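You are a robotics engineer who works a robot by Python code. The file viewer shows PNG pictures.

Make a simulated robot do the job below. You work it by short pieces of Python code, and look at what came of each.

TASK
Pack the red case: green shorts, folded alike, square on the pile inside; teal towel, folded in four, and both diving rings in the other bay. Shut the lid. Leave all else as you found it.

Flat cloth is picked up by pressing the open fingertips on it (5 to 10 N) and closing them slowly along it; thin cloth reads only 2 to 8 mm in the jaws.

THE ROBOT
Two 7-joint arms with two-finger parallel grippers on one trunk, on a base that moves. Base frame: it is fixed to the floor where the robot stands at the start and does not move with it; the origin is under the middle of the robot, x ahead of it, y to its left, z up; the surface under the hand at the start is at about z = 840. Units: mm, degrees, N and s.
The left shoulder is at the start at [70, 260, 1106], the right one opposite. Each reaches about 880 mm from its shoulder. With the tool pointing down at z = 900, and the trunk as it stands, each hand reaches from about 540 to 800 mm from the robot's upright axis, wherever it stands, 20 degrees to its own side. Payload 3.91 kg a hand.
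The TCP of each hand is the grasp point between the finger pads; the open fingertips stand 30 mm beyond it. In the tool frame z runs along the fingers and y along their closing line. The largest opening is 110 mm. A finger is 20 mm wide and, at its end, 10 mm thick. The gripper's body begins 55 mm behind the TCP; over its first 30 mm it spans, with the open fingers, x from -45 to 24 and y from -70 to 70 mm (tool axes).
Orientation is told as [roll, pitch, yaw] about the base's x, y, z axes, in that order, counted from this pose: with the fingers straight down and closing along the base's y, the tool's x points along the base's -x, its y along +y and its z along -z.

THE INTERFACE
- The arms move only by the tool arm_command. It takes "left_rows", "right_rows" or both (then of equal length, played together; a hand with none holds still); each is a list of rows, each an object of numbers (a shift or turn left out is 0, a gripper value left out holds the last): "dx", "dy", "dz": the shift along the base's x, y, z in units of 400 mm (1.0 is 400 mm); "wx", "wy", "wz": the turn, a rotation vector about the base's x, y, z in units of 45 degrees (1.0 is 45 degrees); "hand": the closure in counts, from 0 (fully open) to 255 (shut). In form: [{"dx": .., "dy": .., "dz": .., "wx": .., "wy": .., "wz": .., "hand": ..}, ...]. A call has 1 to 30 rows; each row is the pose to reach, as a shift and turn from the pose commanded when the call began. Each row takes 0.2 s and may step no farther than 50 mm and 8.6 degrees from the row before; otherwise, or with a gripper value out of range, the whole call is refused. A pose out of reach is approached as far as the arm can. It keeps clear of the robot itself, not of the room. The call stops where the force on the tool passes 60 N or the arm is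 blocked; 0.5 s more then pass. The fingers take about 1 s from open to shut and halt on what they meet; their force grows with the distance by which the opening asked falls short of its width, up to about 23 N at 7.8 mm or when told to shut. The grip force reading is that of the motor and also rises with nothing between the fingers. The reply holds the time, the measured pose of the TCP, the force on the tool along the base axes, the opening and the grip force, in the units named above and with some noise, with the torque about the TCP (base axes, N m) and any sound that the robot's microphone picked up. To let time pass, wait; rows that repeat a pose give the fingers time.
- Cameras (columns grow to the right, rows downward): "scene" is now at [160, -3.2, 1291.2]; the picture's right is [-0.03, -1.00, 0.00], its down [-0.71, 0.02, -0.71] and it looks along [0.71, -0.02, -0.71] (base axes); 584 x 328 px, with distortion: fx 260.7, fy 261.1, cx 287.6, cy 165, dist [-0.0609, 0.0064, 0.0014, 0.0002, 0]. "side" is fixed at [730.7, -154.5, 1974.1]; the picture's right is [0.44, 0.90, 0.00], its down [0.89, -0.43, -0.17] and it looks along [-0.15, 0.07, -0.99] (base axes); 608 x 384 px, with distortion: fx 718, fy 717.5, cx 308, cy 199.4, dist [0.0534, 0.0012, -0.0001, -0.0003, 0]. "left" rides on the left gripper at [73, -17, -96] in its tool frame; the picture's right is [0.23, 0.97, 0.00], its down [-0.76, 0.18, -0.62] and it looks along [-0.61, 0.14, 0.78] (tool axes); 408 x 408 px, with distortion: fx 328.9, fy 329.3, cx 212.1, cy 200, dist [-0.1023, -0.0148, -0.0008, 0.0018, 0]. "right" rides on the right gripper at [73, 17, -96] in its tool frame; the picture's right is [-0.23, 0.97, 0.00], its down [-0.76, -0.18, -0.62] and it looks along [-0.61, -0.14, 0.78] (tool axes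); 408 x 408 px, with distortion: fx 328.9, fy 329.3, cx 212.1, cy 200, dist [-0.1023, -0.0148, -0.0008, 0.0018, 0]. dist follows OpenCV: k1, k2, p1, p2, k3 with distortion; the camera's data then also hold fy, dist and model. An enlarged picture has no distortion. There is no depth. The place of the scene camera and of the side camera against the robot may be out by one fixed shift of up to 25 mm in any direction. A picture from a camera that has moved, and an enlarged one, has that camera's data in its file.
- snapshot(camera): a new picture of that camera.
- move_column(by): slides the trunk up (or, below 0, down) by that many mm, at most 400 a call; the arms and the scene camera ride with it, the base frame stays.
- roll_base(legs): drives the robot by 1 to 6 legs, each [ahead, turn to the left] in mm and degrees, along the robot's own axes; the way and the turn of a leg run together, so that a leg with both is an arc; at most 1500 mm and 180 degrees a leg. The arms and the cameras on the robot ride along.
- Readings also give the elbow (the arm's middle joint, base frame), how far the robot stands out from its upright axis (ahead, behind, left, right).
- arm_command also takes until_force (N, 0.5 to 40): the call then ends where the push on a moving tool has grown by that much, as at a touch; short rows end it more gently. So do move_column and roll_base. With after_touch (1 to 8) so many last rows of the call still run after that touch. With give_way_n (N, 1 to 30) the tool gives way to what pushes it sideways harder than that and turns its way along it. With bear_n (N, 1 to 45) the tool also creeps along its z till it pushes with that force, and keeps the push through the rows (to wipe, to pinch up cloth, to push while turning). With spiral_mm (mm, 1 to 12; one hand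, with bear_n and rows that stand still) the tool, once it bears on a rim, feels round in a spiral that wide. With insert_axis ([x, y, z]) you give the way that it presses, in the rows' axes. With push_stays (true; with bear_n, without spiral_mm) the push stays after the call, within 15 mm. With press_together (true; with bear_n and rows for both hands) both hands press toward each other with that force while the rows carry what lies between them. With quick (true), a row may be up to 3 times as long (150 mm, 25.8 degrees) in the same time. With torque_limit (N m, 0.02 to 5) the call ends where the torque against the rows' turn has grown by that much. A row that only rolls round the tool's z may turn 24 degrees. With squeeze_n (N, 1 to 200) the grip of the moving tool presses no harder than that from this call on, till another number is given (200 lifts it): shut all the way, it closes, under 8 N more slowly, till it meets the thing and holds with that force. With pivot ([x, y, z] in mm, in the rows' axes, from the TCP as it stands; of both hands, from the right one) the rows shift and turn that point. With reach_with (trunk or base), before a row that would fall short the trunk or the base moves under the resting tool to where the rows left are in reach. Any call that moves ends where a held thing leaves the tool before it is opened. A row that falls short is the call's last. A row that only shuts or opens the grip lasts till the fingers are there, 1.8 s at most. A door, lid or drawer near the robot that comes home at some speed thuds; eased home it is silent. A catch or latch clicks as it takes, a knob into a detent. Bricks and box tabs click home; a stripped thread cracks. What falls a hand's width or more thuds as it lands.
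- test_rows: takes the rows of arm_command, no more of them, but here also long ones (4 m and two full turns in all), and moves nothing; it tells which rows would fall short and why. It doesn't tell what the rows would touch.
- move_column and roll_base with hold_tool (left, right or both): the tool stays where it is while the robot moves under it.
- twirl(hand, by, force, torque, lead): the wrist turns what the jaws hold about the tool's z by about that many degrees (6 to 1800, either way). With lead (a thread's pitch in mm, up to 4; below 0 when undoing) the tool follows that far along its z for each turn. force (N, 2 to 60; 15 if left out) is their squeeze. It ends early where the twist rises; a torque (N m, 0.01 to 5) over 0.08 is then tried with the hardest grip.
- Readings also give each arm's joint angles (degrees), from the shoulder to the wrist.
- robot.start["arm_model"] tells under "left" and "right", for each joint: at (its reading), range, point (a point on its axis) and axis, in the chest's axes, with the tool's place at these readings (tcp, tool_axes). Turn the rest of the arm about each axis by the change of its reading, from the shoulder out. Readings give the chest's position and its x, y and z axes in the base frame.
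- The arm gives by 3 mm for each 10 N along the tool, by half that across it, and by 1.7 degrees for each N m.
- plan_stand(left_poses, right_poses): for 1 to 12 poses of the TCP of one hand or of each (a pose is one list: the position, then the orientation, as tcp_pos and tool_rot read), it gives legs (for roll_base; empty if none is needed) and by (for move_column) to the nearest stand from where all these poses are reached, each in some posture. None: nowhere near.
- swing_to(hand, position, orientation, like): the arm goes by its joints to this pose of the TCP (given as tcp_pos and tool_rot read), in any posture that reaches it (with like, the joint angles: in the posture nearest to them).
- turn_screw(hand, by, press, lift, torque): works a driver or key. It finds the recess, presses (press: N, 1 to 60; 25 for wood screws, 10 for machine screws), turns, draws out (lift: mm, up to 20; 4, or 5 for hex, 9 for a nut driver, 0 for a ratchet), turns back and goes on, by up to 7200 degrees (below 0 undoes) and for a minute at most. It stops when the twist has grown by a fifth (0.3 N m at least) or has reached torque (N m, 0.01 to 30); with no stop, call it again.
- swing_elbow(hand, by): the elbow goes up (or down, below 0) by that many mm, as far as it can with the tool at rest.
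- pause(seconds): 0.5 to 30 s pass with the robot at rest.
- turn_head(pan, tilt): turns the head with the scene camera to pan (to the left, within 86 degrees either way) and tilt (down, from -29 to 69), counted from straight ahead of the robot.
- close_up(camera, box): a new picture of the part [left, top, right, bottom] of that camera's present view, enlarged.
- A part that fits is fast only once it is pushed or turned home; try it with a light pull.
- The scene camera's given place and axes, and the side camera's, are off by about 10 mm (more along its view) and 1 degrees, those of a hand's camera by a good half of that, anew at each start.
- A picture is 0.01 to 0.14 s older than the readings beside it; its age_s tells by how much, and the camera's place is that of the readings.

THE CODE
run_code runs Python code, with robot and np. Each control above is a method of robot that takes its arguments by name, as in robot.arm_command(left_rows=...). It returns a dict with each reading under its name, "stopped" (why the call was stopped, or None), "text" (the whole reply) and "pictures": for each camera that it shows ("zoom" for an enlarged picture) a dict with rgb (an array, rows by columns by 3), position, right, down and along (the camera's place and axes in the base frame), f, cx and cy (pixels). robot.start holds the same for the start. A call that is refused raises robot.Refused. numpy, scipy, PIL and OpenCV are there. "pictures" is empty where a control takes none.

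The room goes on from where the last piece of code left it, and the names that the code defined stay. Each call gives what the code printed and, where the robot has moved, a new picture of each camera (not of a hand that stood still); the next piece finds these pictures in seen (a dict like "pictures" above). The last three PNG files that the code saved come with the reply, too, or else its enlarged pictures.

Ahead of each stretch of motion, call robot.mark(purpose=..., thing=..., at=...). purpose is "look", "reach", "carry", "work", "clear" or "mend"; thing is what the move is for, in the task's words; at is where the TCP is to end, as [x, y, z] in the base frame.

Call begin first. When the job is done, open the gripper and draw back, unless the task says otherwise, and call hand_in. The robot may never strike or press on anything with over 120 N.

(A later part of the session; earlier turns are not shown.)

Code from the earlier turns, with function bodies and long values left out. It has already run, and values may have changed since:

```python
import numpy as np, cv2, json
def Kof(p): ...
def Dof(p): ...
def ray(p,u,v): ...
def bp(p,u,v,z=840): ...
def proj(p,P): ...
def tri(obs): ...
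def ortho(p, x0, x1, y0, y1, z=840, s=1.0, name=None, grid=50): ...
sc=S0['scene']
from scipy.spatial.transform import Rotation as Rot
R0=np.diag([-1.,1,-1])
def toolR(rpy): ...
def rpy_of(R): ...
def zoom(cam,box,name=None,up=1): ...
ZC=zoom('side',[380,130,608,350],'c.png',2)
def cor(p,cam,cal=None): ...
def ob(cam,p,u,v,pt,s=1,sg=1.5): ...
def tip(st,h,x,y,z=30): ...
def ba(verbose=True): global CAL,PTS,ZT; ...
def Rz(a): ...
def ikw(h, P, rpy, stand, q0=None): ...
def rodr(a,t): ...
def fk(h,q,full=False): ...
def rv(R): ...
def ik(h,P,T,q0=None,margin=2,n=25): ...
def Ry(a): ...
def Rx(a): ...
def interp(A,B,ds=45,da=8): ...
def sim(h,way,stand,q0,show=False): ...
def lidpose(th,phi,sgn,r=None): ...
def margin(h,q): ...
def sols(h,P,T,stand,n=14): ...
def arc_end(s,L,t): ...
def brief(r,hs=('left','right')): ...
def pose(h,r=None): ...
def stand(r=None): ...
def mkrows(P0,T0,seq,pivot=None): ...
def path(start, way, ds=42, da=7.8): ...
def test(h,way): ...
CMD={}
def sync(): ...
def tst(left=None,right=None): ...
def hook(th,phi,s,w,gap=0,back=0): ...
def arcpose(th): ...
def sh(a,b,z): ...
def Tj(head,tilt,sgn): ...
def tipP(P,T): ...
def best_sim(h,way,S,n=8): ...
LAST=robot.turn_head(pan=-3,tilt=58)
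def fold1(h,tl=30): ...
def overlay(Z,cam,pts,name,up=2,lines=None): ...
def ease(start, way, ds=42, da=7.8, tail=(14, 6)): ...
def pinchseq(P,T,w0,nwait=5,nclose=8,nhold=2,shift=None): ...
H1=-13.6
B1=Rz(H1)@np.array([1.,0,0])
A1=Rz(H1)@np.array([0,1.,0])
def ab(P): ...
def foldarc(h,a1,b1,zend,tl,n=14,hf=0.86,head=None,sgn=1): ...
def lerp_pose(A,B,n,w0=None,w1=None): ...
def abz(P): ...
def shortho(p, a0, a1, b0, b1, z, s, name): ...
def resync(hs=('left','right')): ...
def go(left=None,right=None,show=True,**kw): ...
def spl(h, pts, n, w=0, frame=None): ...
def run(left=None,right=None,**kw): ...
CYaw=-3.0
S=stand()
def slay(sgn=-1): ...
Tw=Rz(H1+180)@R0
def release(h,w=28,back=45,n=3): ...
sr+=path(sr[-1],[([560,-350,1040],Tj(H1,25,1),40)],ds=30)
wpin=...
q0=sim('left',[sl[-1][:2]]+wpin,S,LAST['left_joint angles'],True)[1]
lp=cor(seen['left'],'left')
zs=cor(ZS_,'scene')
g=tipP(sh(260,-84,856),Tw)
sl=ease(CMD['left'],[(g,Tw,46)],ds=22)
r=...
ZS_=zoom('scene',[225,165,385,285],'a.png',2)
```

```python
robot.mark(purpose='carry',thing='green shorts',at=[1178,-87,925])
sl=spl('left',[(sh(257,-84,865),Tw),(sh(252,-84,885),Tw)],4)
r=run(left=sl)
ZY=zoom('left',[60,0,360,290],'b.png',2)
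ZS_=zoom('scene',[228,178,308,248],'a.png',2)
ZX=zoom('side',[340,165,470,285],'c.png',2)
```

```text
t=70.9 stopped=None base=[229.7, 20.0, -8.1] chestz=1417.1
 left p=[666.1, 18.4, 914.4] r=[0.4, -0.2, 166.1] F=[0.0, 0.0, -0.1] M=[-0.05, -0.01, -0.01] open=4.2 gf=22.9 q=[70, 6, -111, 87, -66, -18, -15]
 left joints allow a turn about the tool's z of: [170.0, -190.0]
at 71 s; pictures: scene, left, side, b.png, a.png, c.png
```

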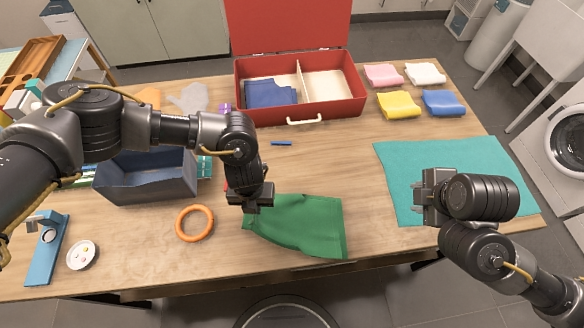

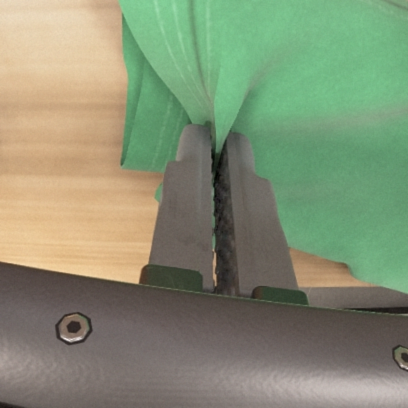

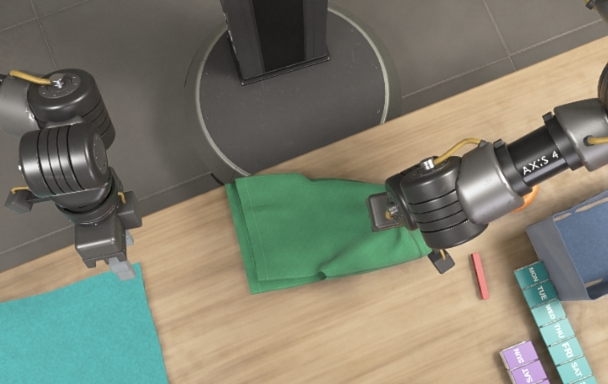

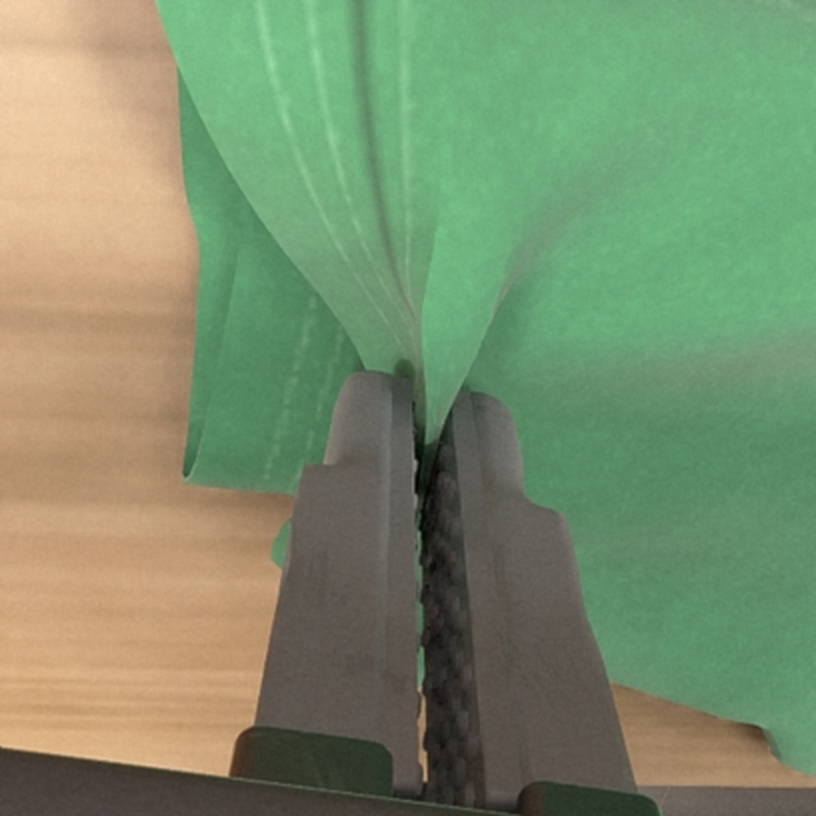

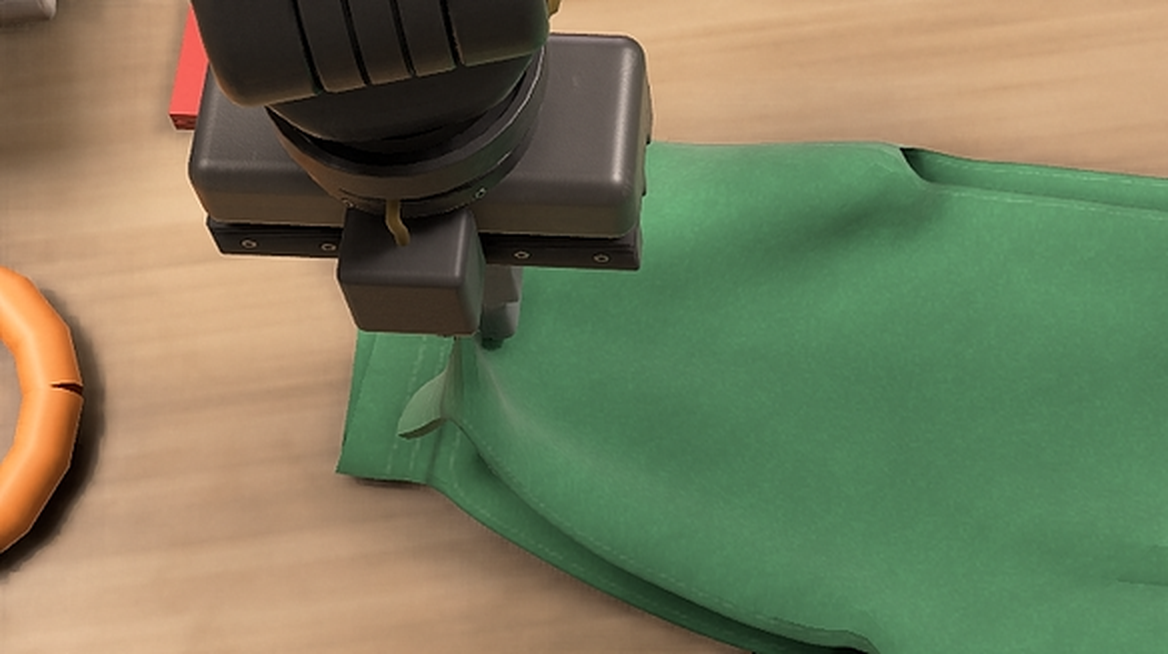

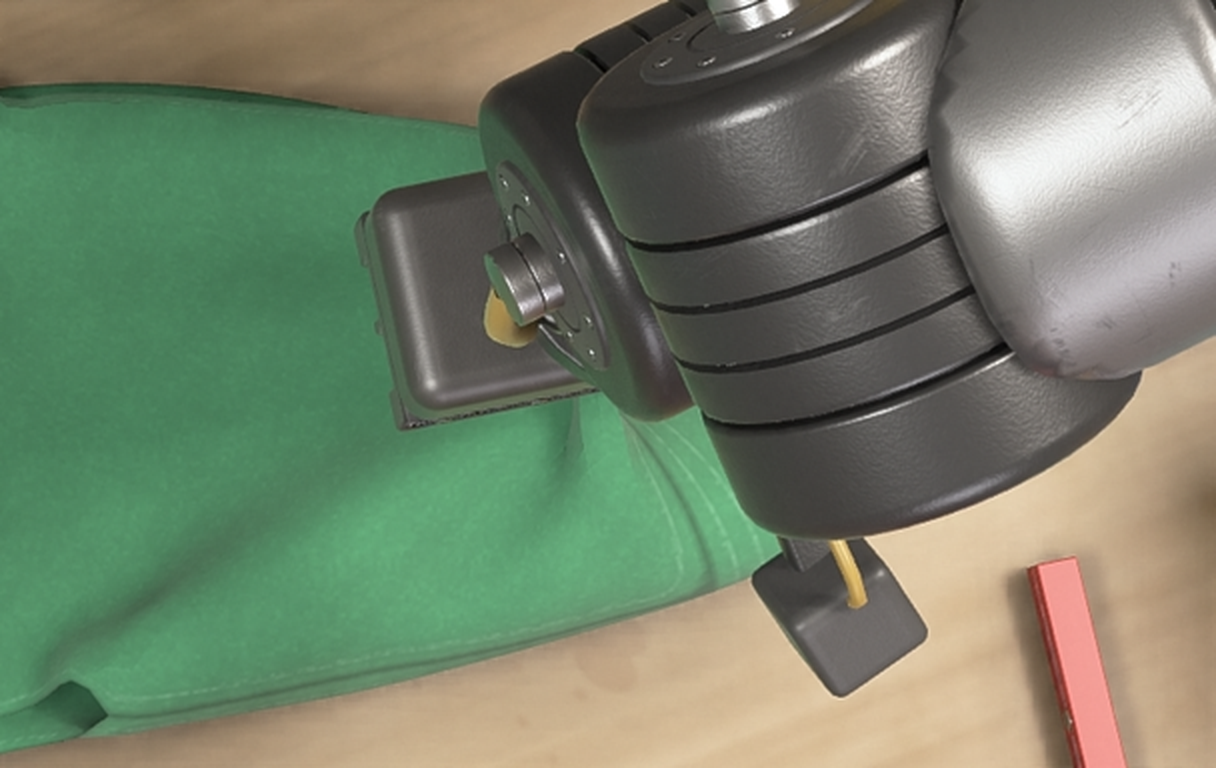

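```python
zs=cor(ZS_,'scene');print('lower waist corner',abz(bp(zs,337/2,473/2,846)))
sl=spl('left',[(sh(244,-84,868),Tw),(sh(238,-84,856),Tw)],4)
P=sl[-1][0]
sl+=[(P+A1*(w-4)/2+[0,0,z_],Tw,w) for w,z_ in [(14,1),(26,3),(38,7),(50,13),(56,20),(56,20)]]
robot.mark(purpose='mend',thing='waistband of the green shorts',at=sl[-1][0].round().tolist())
r=run(left=sl)
ZY=zoom('left',[60,0,360,290],'b.png',2)
ZS_=zoom('scene',[228,178,358,268],'a.png',2)
```

```text
lower waist corner [294.9, -125.7, 846.0]
t=73.1 stopped=None base=[229.7, 20.0, -8.1] chestz=1417.1
 left p=[669.6, 30.5, 905.5] r=[-0.1, 0.1, 166.6] F=[0.1, 0.1, -0.2] M=[-0.02, 0.01, 0.01] open=56.3 gf=0.0 q=[69, 7, -111, 87, -65, -20, -16]
 left joints allow a turn about the tool's z of: [170.0, -190.0]
at 73 s; pictures: scene, left, side, b.png, a.png
```

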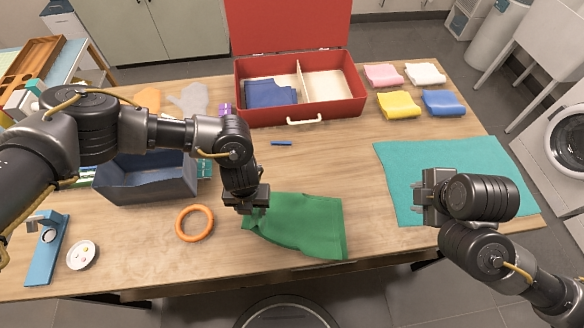

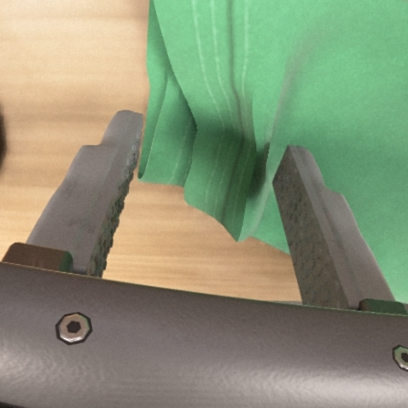

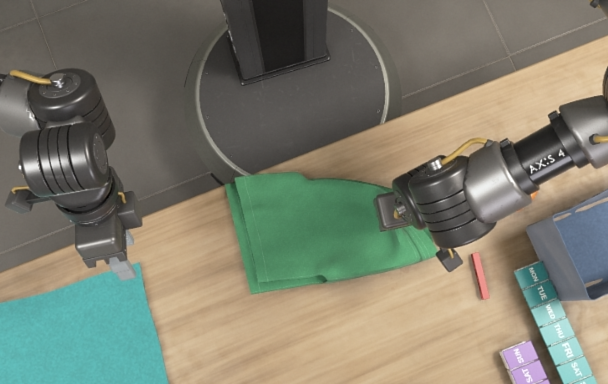

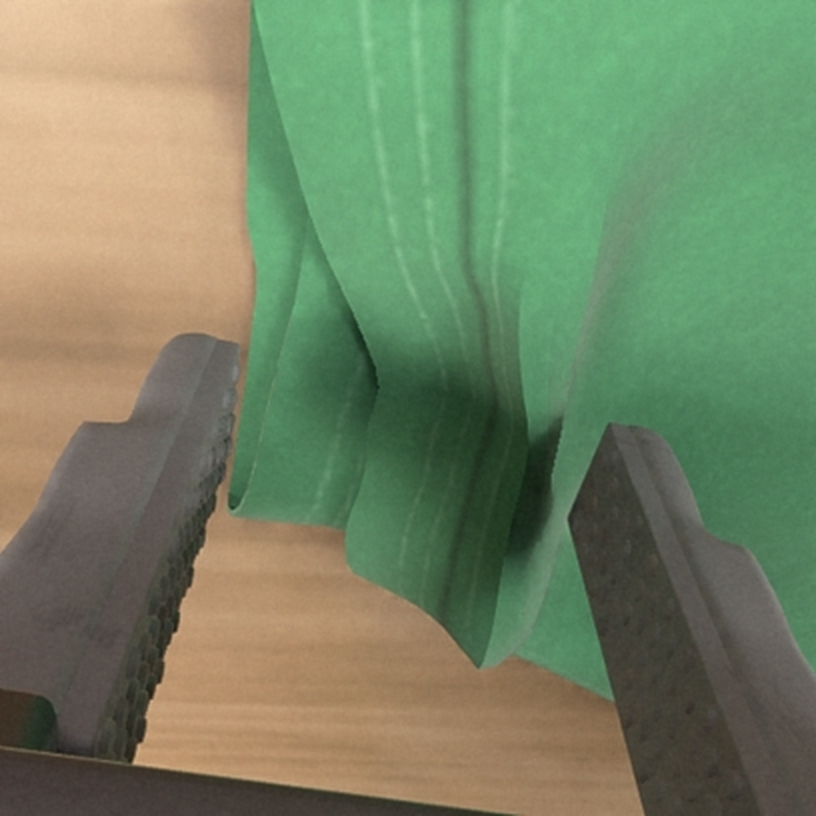

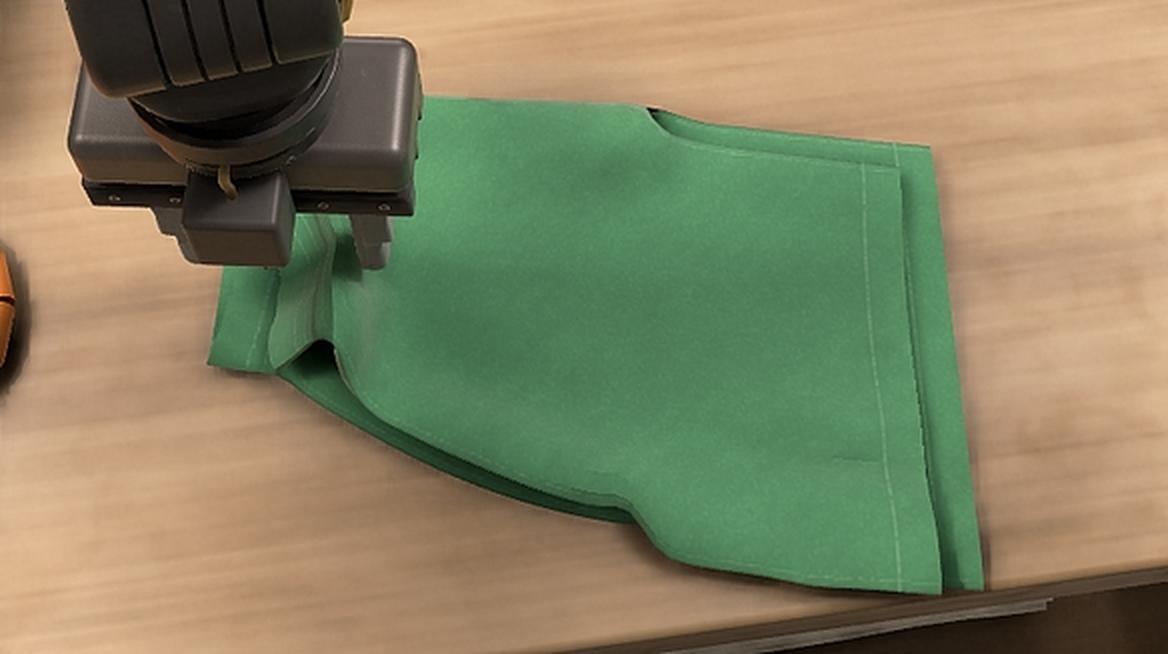

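```python
lp=cor(ZY,'left');print('lower edge',[abz(bp(lp,u/2,v/2,843)) for u,v in [(230,510),(252,330),(250,180)]])
def edgepose(I,w,th,Tb,out):
    # inner finger's tip edge at I; 'out' points to the outer finger, which is lowered by the tilt th
    ax=np.cross([0,0,1.],out);R=Rot.from_rotvec(np.radians(th)*ax).as_matrix();T=R@Tb
    return (tipP(np.array(I)+R@out*w/2,T),T,w)
I=sh(238,-84,848.4)
e0=edgepose(I+[0,0,5],62,6.5,Tw,A1)
print(e0[1][:,2],A1)
sl=lerp_pose(CMD['left'],e0,4,56,62)
r=run(left=sl,show=False)
if r: go(left=[edgepose(I+[0,0,1],62,6.5,Tw,A1)]*7,bear_n=8)
P,T=pose('left');print('tip',abz(P+30*T[:,2]),'M about b',np.array(LAST['left_moment'])@B1)
ZY=zoom('left',[60,0,360,290],'b.png',2)
```

```text
lower edge [[296.8, -126.9, 843.0], [296.8, -85.2, 843.0], [300.1, -59.2, 843.0]]
[-0.02661884 -0.11002911 -0.99357186] [0.23514211 0.971961   0.        ]
t=76.6 stopped=None base=[229.7, 20.0, -8.1] chestz=1417.1
 left p=[670.7, 36.2, 874.6] r=[6.0, 0.1, 166.2] F=[-1.1, -0.1, 6.6] M=[0.21, -0.04, 0.02] open=61.6 gf=0.0 q=[65, 12, -112, 85, -55, -19, -25]
 left joints allow a turn about the tool's z of: [160.0, -220.0]
tip [267.5, -84.3, 844.8] M about b 0.21351749464559827
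at 77 s; pictures: scene, left, side, b.png
```

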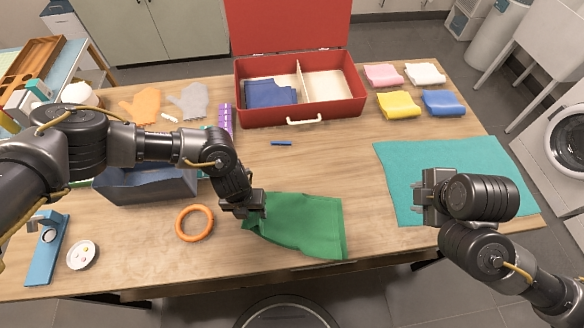

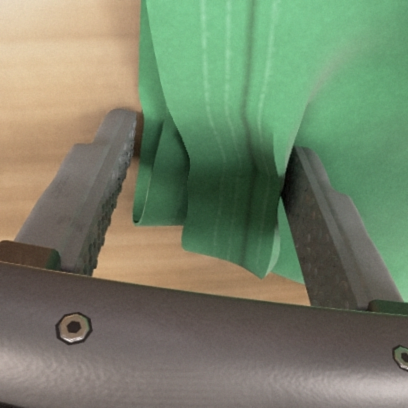

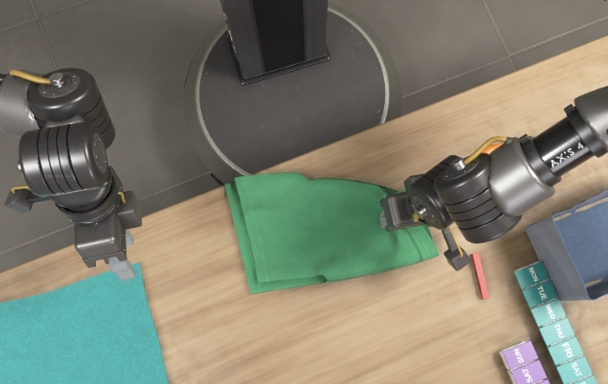

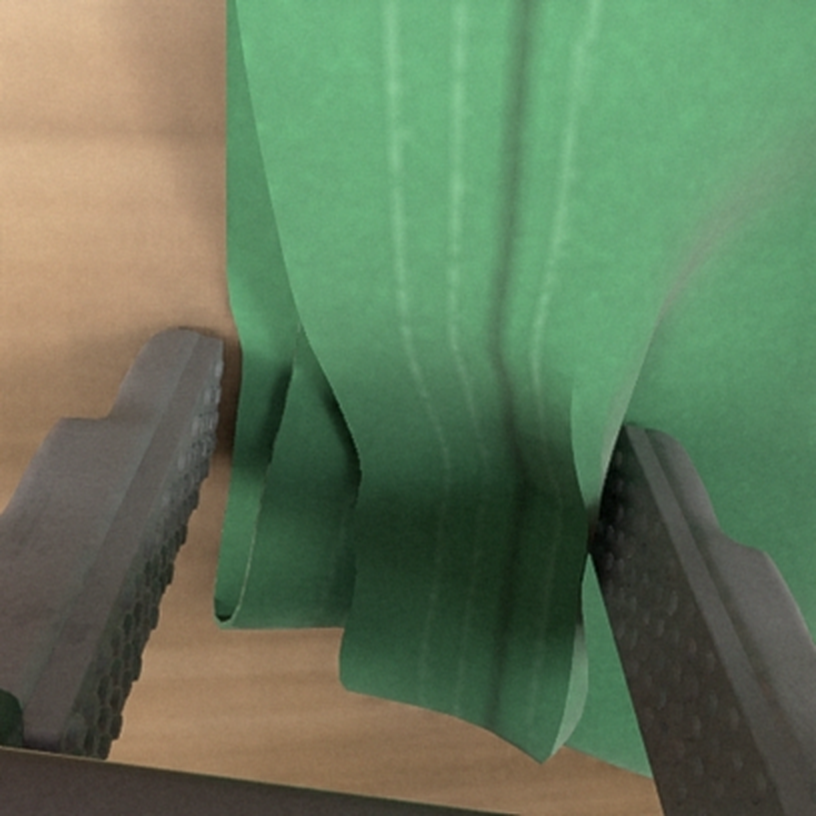

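```python
e=edgepose(sh(237,-84,846.0),62,4.3,Tw,A1)
go(left=[(e[0]+0*e[1][:,2],e[1],62)]*5,bear_n=9)
P,T=pose('left');print('tip',abz(P+30*T[:,2]),'M about b',np.array(LAST['left_moment'])@B1)
```

```text
t=77.8 stopped=None base=[229.7, 20.0, -8.1] chestz=1417.2
 left p=[670.6, 35.4, 873.6] r=[4.6, 0.1, 166.3] F=[-1.1, -0.3, 9.2] M=[0.27, -0.02, 0.03] open=61.2 gf=0.2 q=[66, 10, -112, 84, -57, -19, -24]
 left joints allow a turn about the tool's z of: [160.0, -220.0]
tip [267.5, -84.2, 843.7] M about b 0.2671323124182593
at 78 s; pictures: scene, side
```

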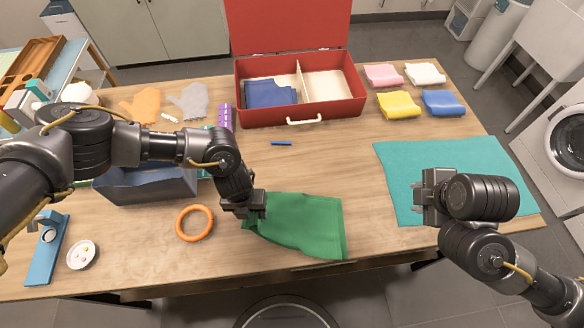

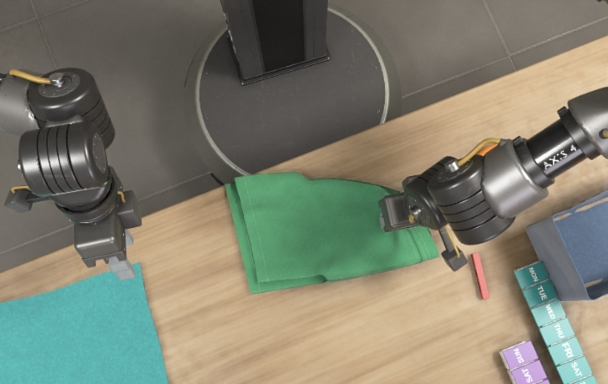

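```python
P,T=CMD['left'];tp=P+30*T[:,2]
I=tp-31*(T[:,1]*np.sign(T[:,1]@A1))-np.array([0,0,0.7]);print(abz(I))
seq=[edgepose(I,62,3.8,Tw,A1)]*2
for w in (57,52,47,42,36,30,24,18,12):
    seq.append(edgepose(I,w,min(10,np.degrees(np.arcsin(4.3/(w+4)))),Tw,A1))
seq+=[(seq[-1][0],seq[-1][1],w) for w in (6,0,0,0)]
go(left=seq,bear_n=9)
ZY=zoom('left',[90,0,350,280],'b.png',2)
ZS_=zoom('scene',[228,178,358,268],'a.png',2)
```

```text
[236.3, -84.2, 842.8]
t=81.4 stopped=None base=[229.7, 20.0, -8.1] chestz=1417.2
 left p=[666.6, 15.1, 872.9] r=[10.2, 0.2, 166.7] F=[1.2, 1.6, 7.1] M=[-0.05, -0.07, 0.0] open=11.2 gf=22.5 q=[64, 11, -110, 84, -52, -18, -27]
 left joints allow a turn about the tool's z of: [160.0, -220.0]
at 81 s; pictures: scene, left, side, b.png, a.png
```

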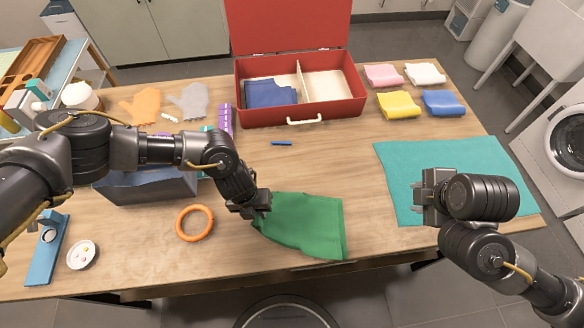

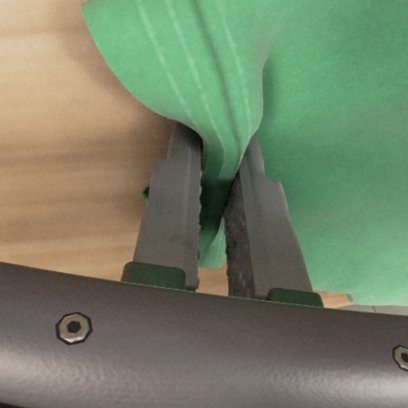

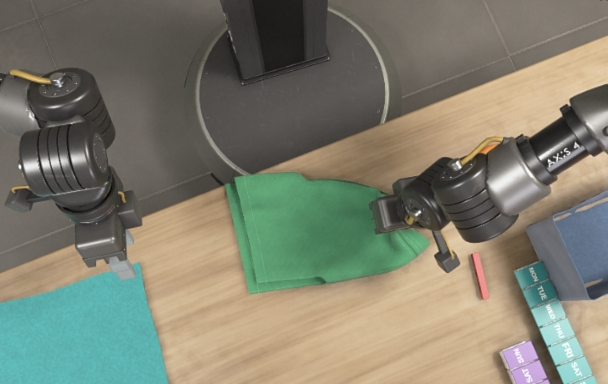

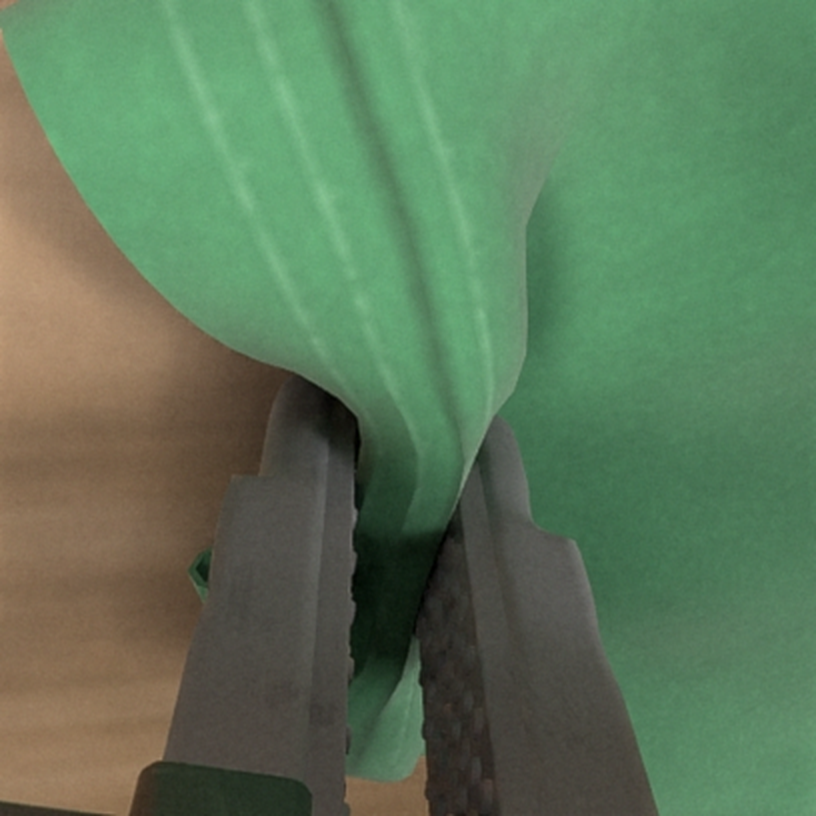

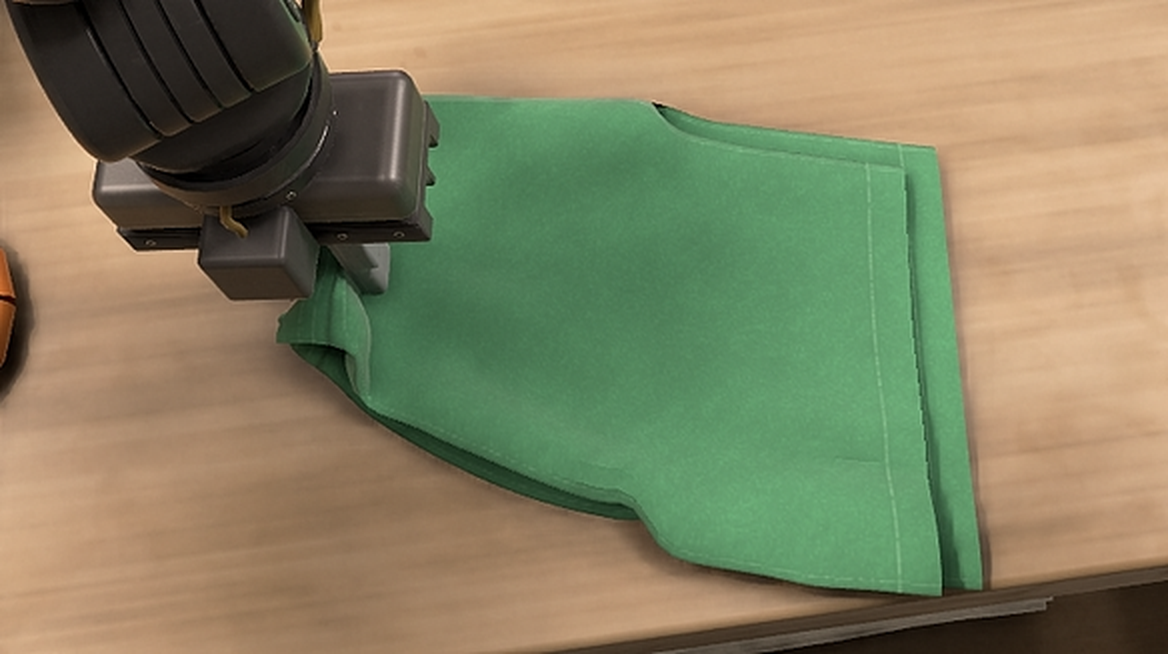

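```python
print('box top',tri([(cor(ZC,'side'),960/2,300/2),(cor(sc,'scene'),191,84)]),tri([(cor(ZC,'side'),1088/2,588/2),(cor(sc,'scene'),206,64)]))
Tl=lambda yaw:Rz(yaw)@R0
sl=spl('left',[(sh(232,-84,880),Tw),(sh(212,-78,970),Tw),(sh(205,-55,1080),Tl(180)),(np.array([735,10,1180.]),Tl(225)),(np.array([770,70,1245.]),Tl(272))],28)
robot.mark(purpose='carry',thing='green shorts',at=[1178,-87,925])
mx=max(np.degrees(np.linalg.norm(rv(b[1]@a[1].T))) for a,b in zip(sl[:-1],sl[1:]));print(mx)
if mx<8.5:
    r=run(left=sl)
    ZX=zoom('side',[280,120,608,384],'a.png',2)
    ZS_=zoom('scene',[170,60,370,260],'b.png',2)
```

```text
box top (array([760.94042214, 199.91597297, 969.48880168]), [2.821933329328392, 2.8219333293283952]) (array([883.43175219, 190.37047891, 966.06075759]), [0.9835431570598733, 0.9835431570600424])
8.392857142857094
t=88.0 stopped=None base=[229.7, 20.0, -8.1] chestz=1416.2
 left p=[769.2, 70.5, 1273.5] r=[0.1, -0.5, -88.2] F=[-0.1, 0.1, -1.2] M=[-0.02, -0.02, 0.0] open=8.8 gf=23.3 q=[119, 15, -112, 99, -71, 25, 93]
 left joints allow a turn about the tool's z of: [270.0, -80.0]
at 88 s; pictures: scene, left, side, a.png, b.png
```

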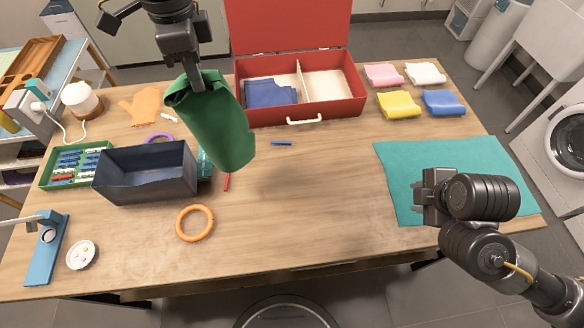

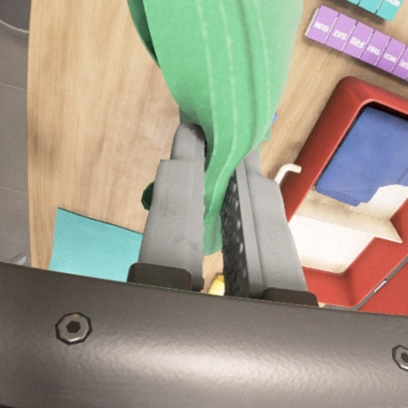

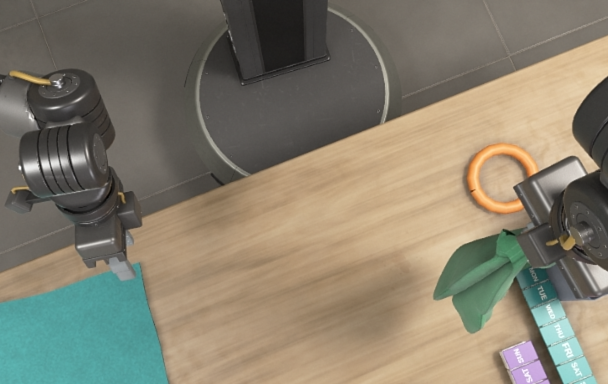

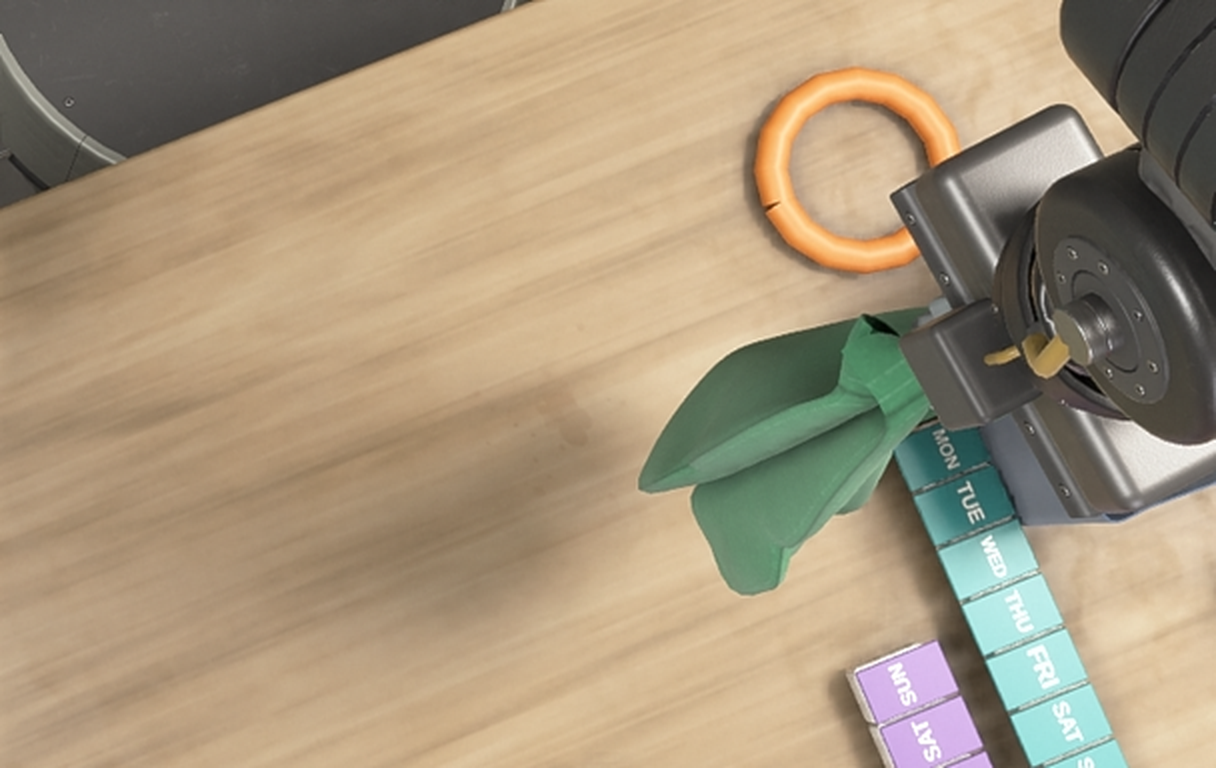

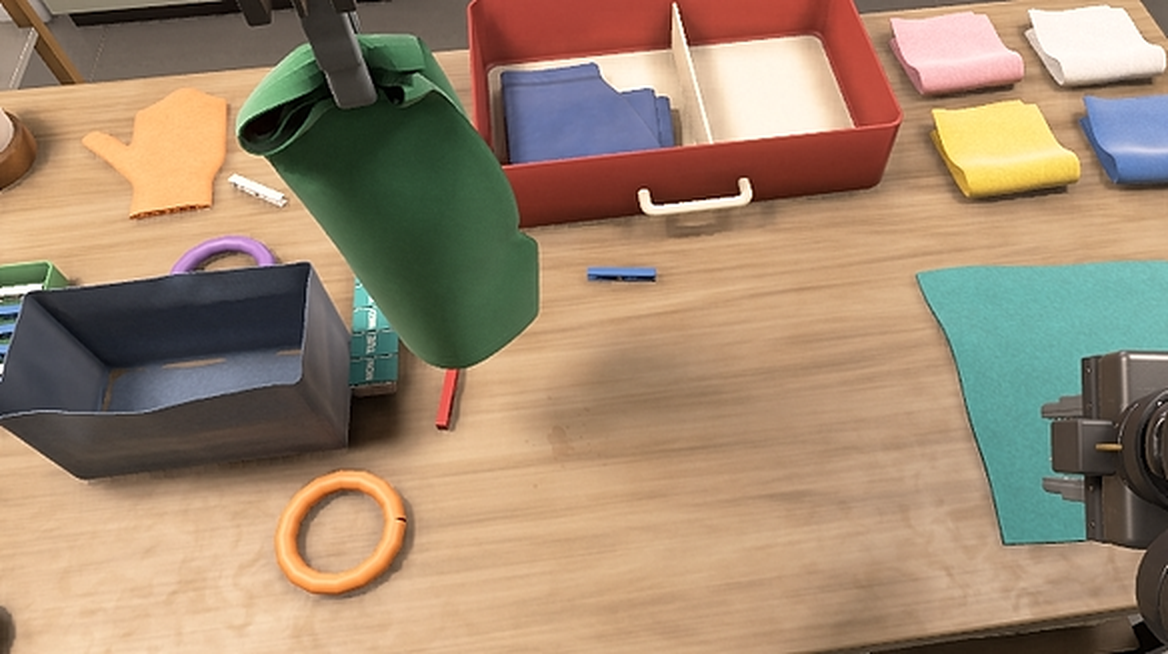

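```python
zx=cor(ZX,'side');zs=cor(ZS_,'scene')
print('near hem outer',tri([(zx,640/2,487/2),(zs,539/2,313/2)]))
for z_ in (1000,1020,1040,1100):
    print(z_,[bp(zx,u/2,v/2,z_).round().tolist() for u,v in [(640,487),(740,350),(750,595),(695,490),(785,560),(850,512)]])
    print('   sc',[bp(zs,u/2,v/2,z_).round().tolist() for u,v in [(539,313),(455,368),(405,345),(538,240),(519,228)]])
ZS2_=zoom('scene',[155,60,275,180],'b.png',2)
ZY=zoom('left',[60,0,360,290],'a.png',2)
```

```text
near hem outer (array([774.77204604,  -5.82727998, 991.01500338]), [1.569520452393892, 1.5695204523939166])
1000 [[774.0, -9.0, 1000.0], [738.0, 61.0, 1000.0], [839.0, 14.0, 1000.0], [786.0, 13.0, 1000.0], [832.0, 36.0, 1000.0], [825.0, 72.0, 1000.0]]
   sc [[769.0, -4.0, 1000.0], [731.0, 66.0, 1000.0], [760.0, 103.0, 1000.0], [844.0, -13.0, 1000.0], [860.0, 1.0, 1000.0]]
1020 [[773.0, -12.0, 1020.0], [738.0, 56.0, 1020.0], [837.0, 11.0, 1020.0], [785.0, 10.0, 1020.0], [830.0, 32.0, 1020.0], [823.0, 68.0, 1020.0]]
   sc [[755.0, -5.0, 1020.0], [718.0, 63.0, 1020.0], [746.0, 99.0, 1020.0], [828.0, -13.0, 1020.0], [843.0, 0.0, 1020.0]]
1040 [[773.0, -15.0, 1040.0], [738.0, 52.0, 1040.0], [834.0, 7.0, 1040.0], [784.0, 6.0, 1040.0], [828.0, 27.0, 1040.0], [821.0, 63.0, 1040.0]]
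   sc [[741.0, -5.0, 1040.0], [706.0, 60.0, 1040.0], [733.0, 95.0, 1040.0], [811.0, -14.0, 1040.0], [826.0, -0.0, 1040.0]]
1100 [[770.0, -25.0, 1100.0], [738.0, 38.0, 1100.0], [828.0, -4.0, 1100.0], [781.0, -5.0, 1100.0], [822.0, 15.0, 1100.0], [816.0, 48.0, 1100.0]]
   sc [[700.0, -6.0, 1100.0], [668.0, 52.0, 1100.0], [692.0, 82.0, 1100.0], [761.0, -14.0, 1100.0], [775.0, -2.0, 1100.0]]
at 90 s; pictures: b.png, a.png
```

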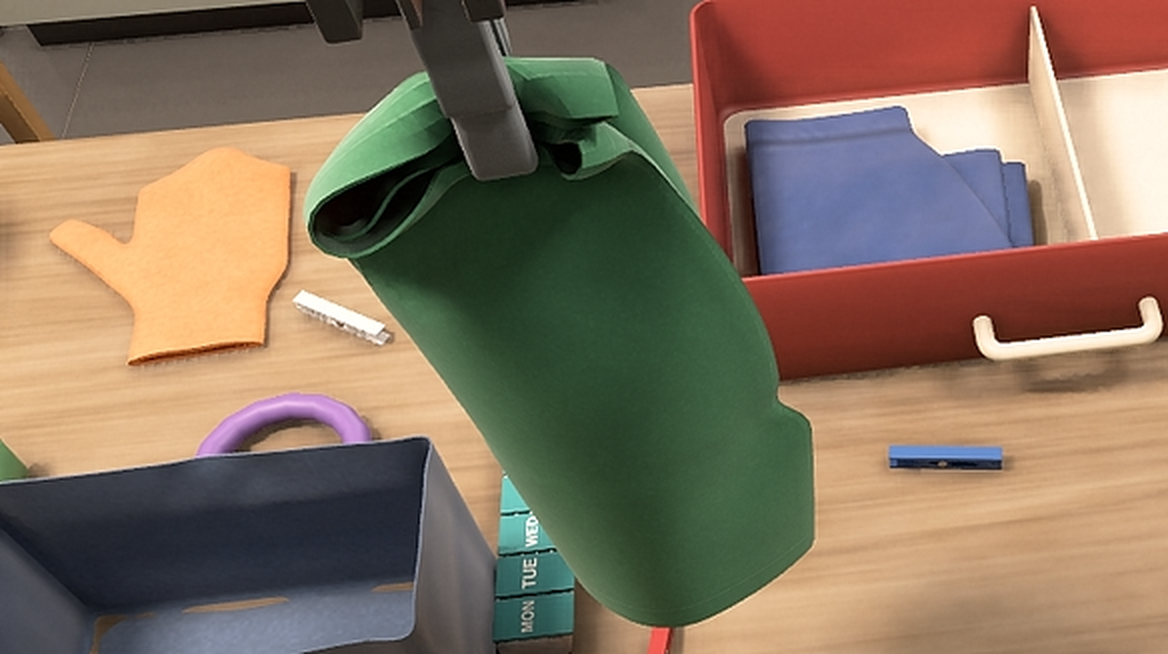

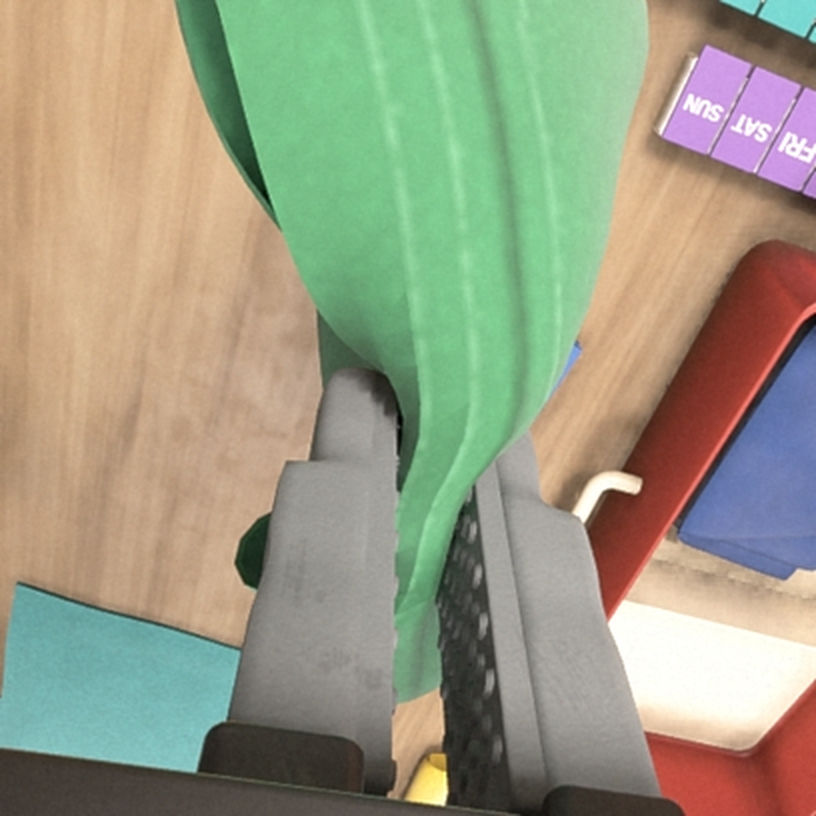

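```python
S=stand()
def slay(sgn=-1):
    y=-84
    pts=[(1170,y-2,1230),(1200,y-2,1120),(1000,y+4,990),(1110,y,960),(1178,y-3,895),(1200,y-3,980)]
    return [(tipP(p,Tj(CYaw,0,sgn)),Tj(CYaw,0,sgn)) for p in pts]
for L_,t in [(245,-20),(245,-24),(255,-22)]:
    s=arc_end(S,L_,t)+(1416,);print(np.round(s),sim('left',slay(),s,LAST['left_joint angles'])[0])
print(LAST['right_elbow'],LAST['stands out'])
robot.mark(purpose='carry',thing='green shorts',at=[1178,-87,925])
LAST=robot.roll_base(legs=[[250,-23]])
LAST=robot.turn_head(pan=24,tilt=52);brief(LAST);resync()
```

```text
[ 465.  -51.  -28. 1416.] [(0, 15), (0, 16), (0, 20), (0, 26), (0, 26), (0, 22)]
[ 462.  -59.  -32. 1416.] [(0, 14), (0, 16), (0, 20), (0, 26), (0, 27), (0, 24)]
[ 473.  -58.  -30. 1416.] [(0, 15), (0, 16), (0, 20), (0, 26), (0, 27), (0, 24)]
[268.0, -486.0, 1124.0] [580.0, 280.0, 400.0, 580.0]
t=93.7 stopped=None base=[468.0, -58.5, -30.7] chestz=1416.2
 left p=[979.0, -222.1, 1273.9] r=[0.1, -0.4, -110.8] F=[-0.1, -0.1, -1.2] M=[0.0, -0.02, 0.02] open=9.4 gf=22.7 q=[119, 15, -112, 98, -71, 25, 92]
 right p=[624.2, -529.3, 1040.8] r=[-25.3, 0.1, 54.1] F=[0.9, 0.4, -0.1] M=[-0.05, 0.11, -0.05] open=40.2 gf=0.0 q=[3, 42, -42, 139, 63, -102, -92]
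at 94 s; pictures: scene, right, left, side
```

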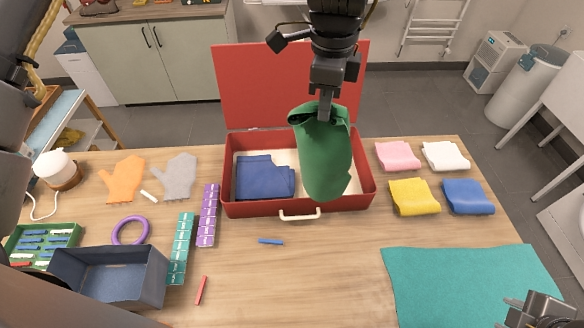

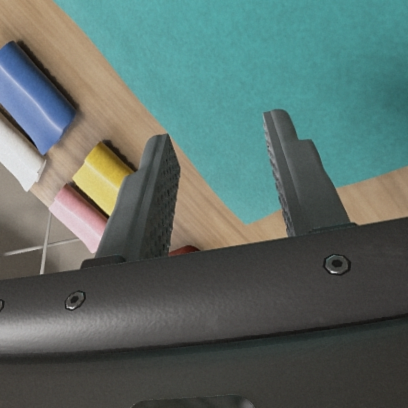

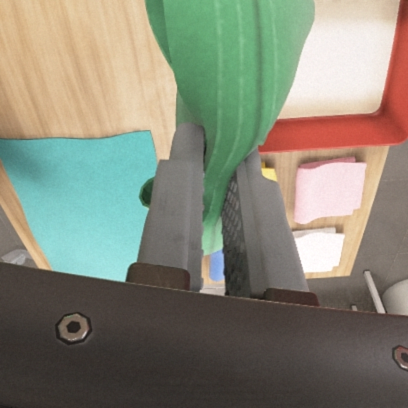

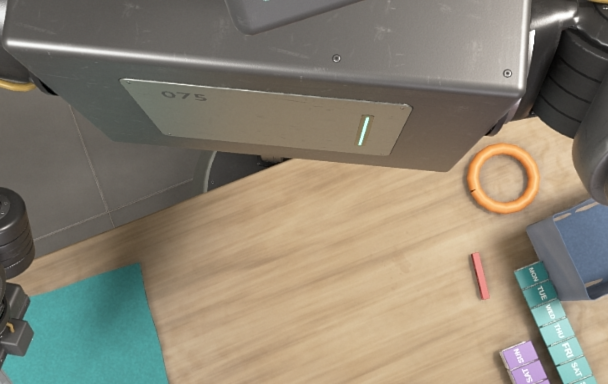

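```python
PILE=np.array([[1048.7,2.2,869],[1219,-4,870],[1212.7,-121,869.5],[1158,-140,868],[1158,-180.4,867],[1143,-195.6,864.4],[1038,-180,868]])
RIM=np.array([[997,33,938],[1265,20,938],[1243,-424,938],[975,-411,938]])
ZA1=zoom('scene',[205,115,385,230]);overlay(ZA1,'scene',[],'a.png',lines=[PILE,RIM])
TL=Tj(CYaw,0,-1)
sl=spl('left',[([1075,-140,1228],Tl(260)),([1160,-90,1205],TL),([1178,-88,1165],TL),([1190,-88,1135],TL)],14)
r=run(left=sl+sl[-1:]*2)
ZA2=zoom('scene',[195,60,345,230],'b.png',2)
```

```text
t=101.5 stopped=None base=[468.0, -58.5, -30.7] chestz=1415.3
 left p=[1189.6, -87.3, 1165.5] r=[0.1, -0.1, -93.0] F=[0.2, -0.1, -0.7] M=[0.0, 0.02, 0.02] open=9.1 gf=22.7 q=[106, 27, -128, 68, -67, 25, 69]
 left joints allow a turn about the tool's z of: [250.0, -110.0]
at 102 s; pictures: scene, left, side, a.png, b.png
```

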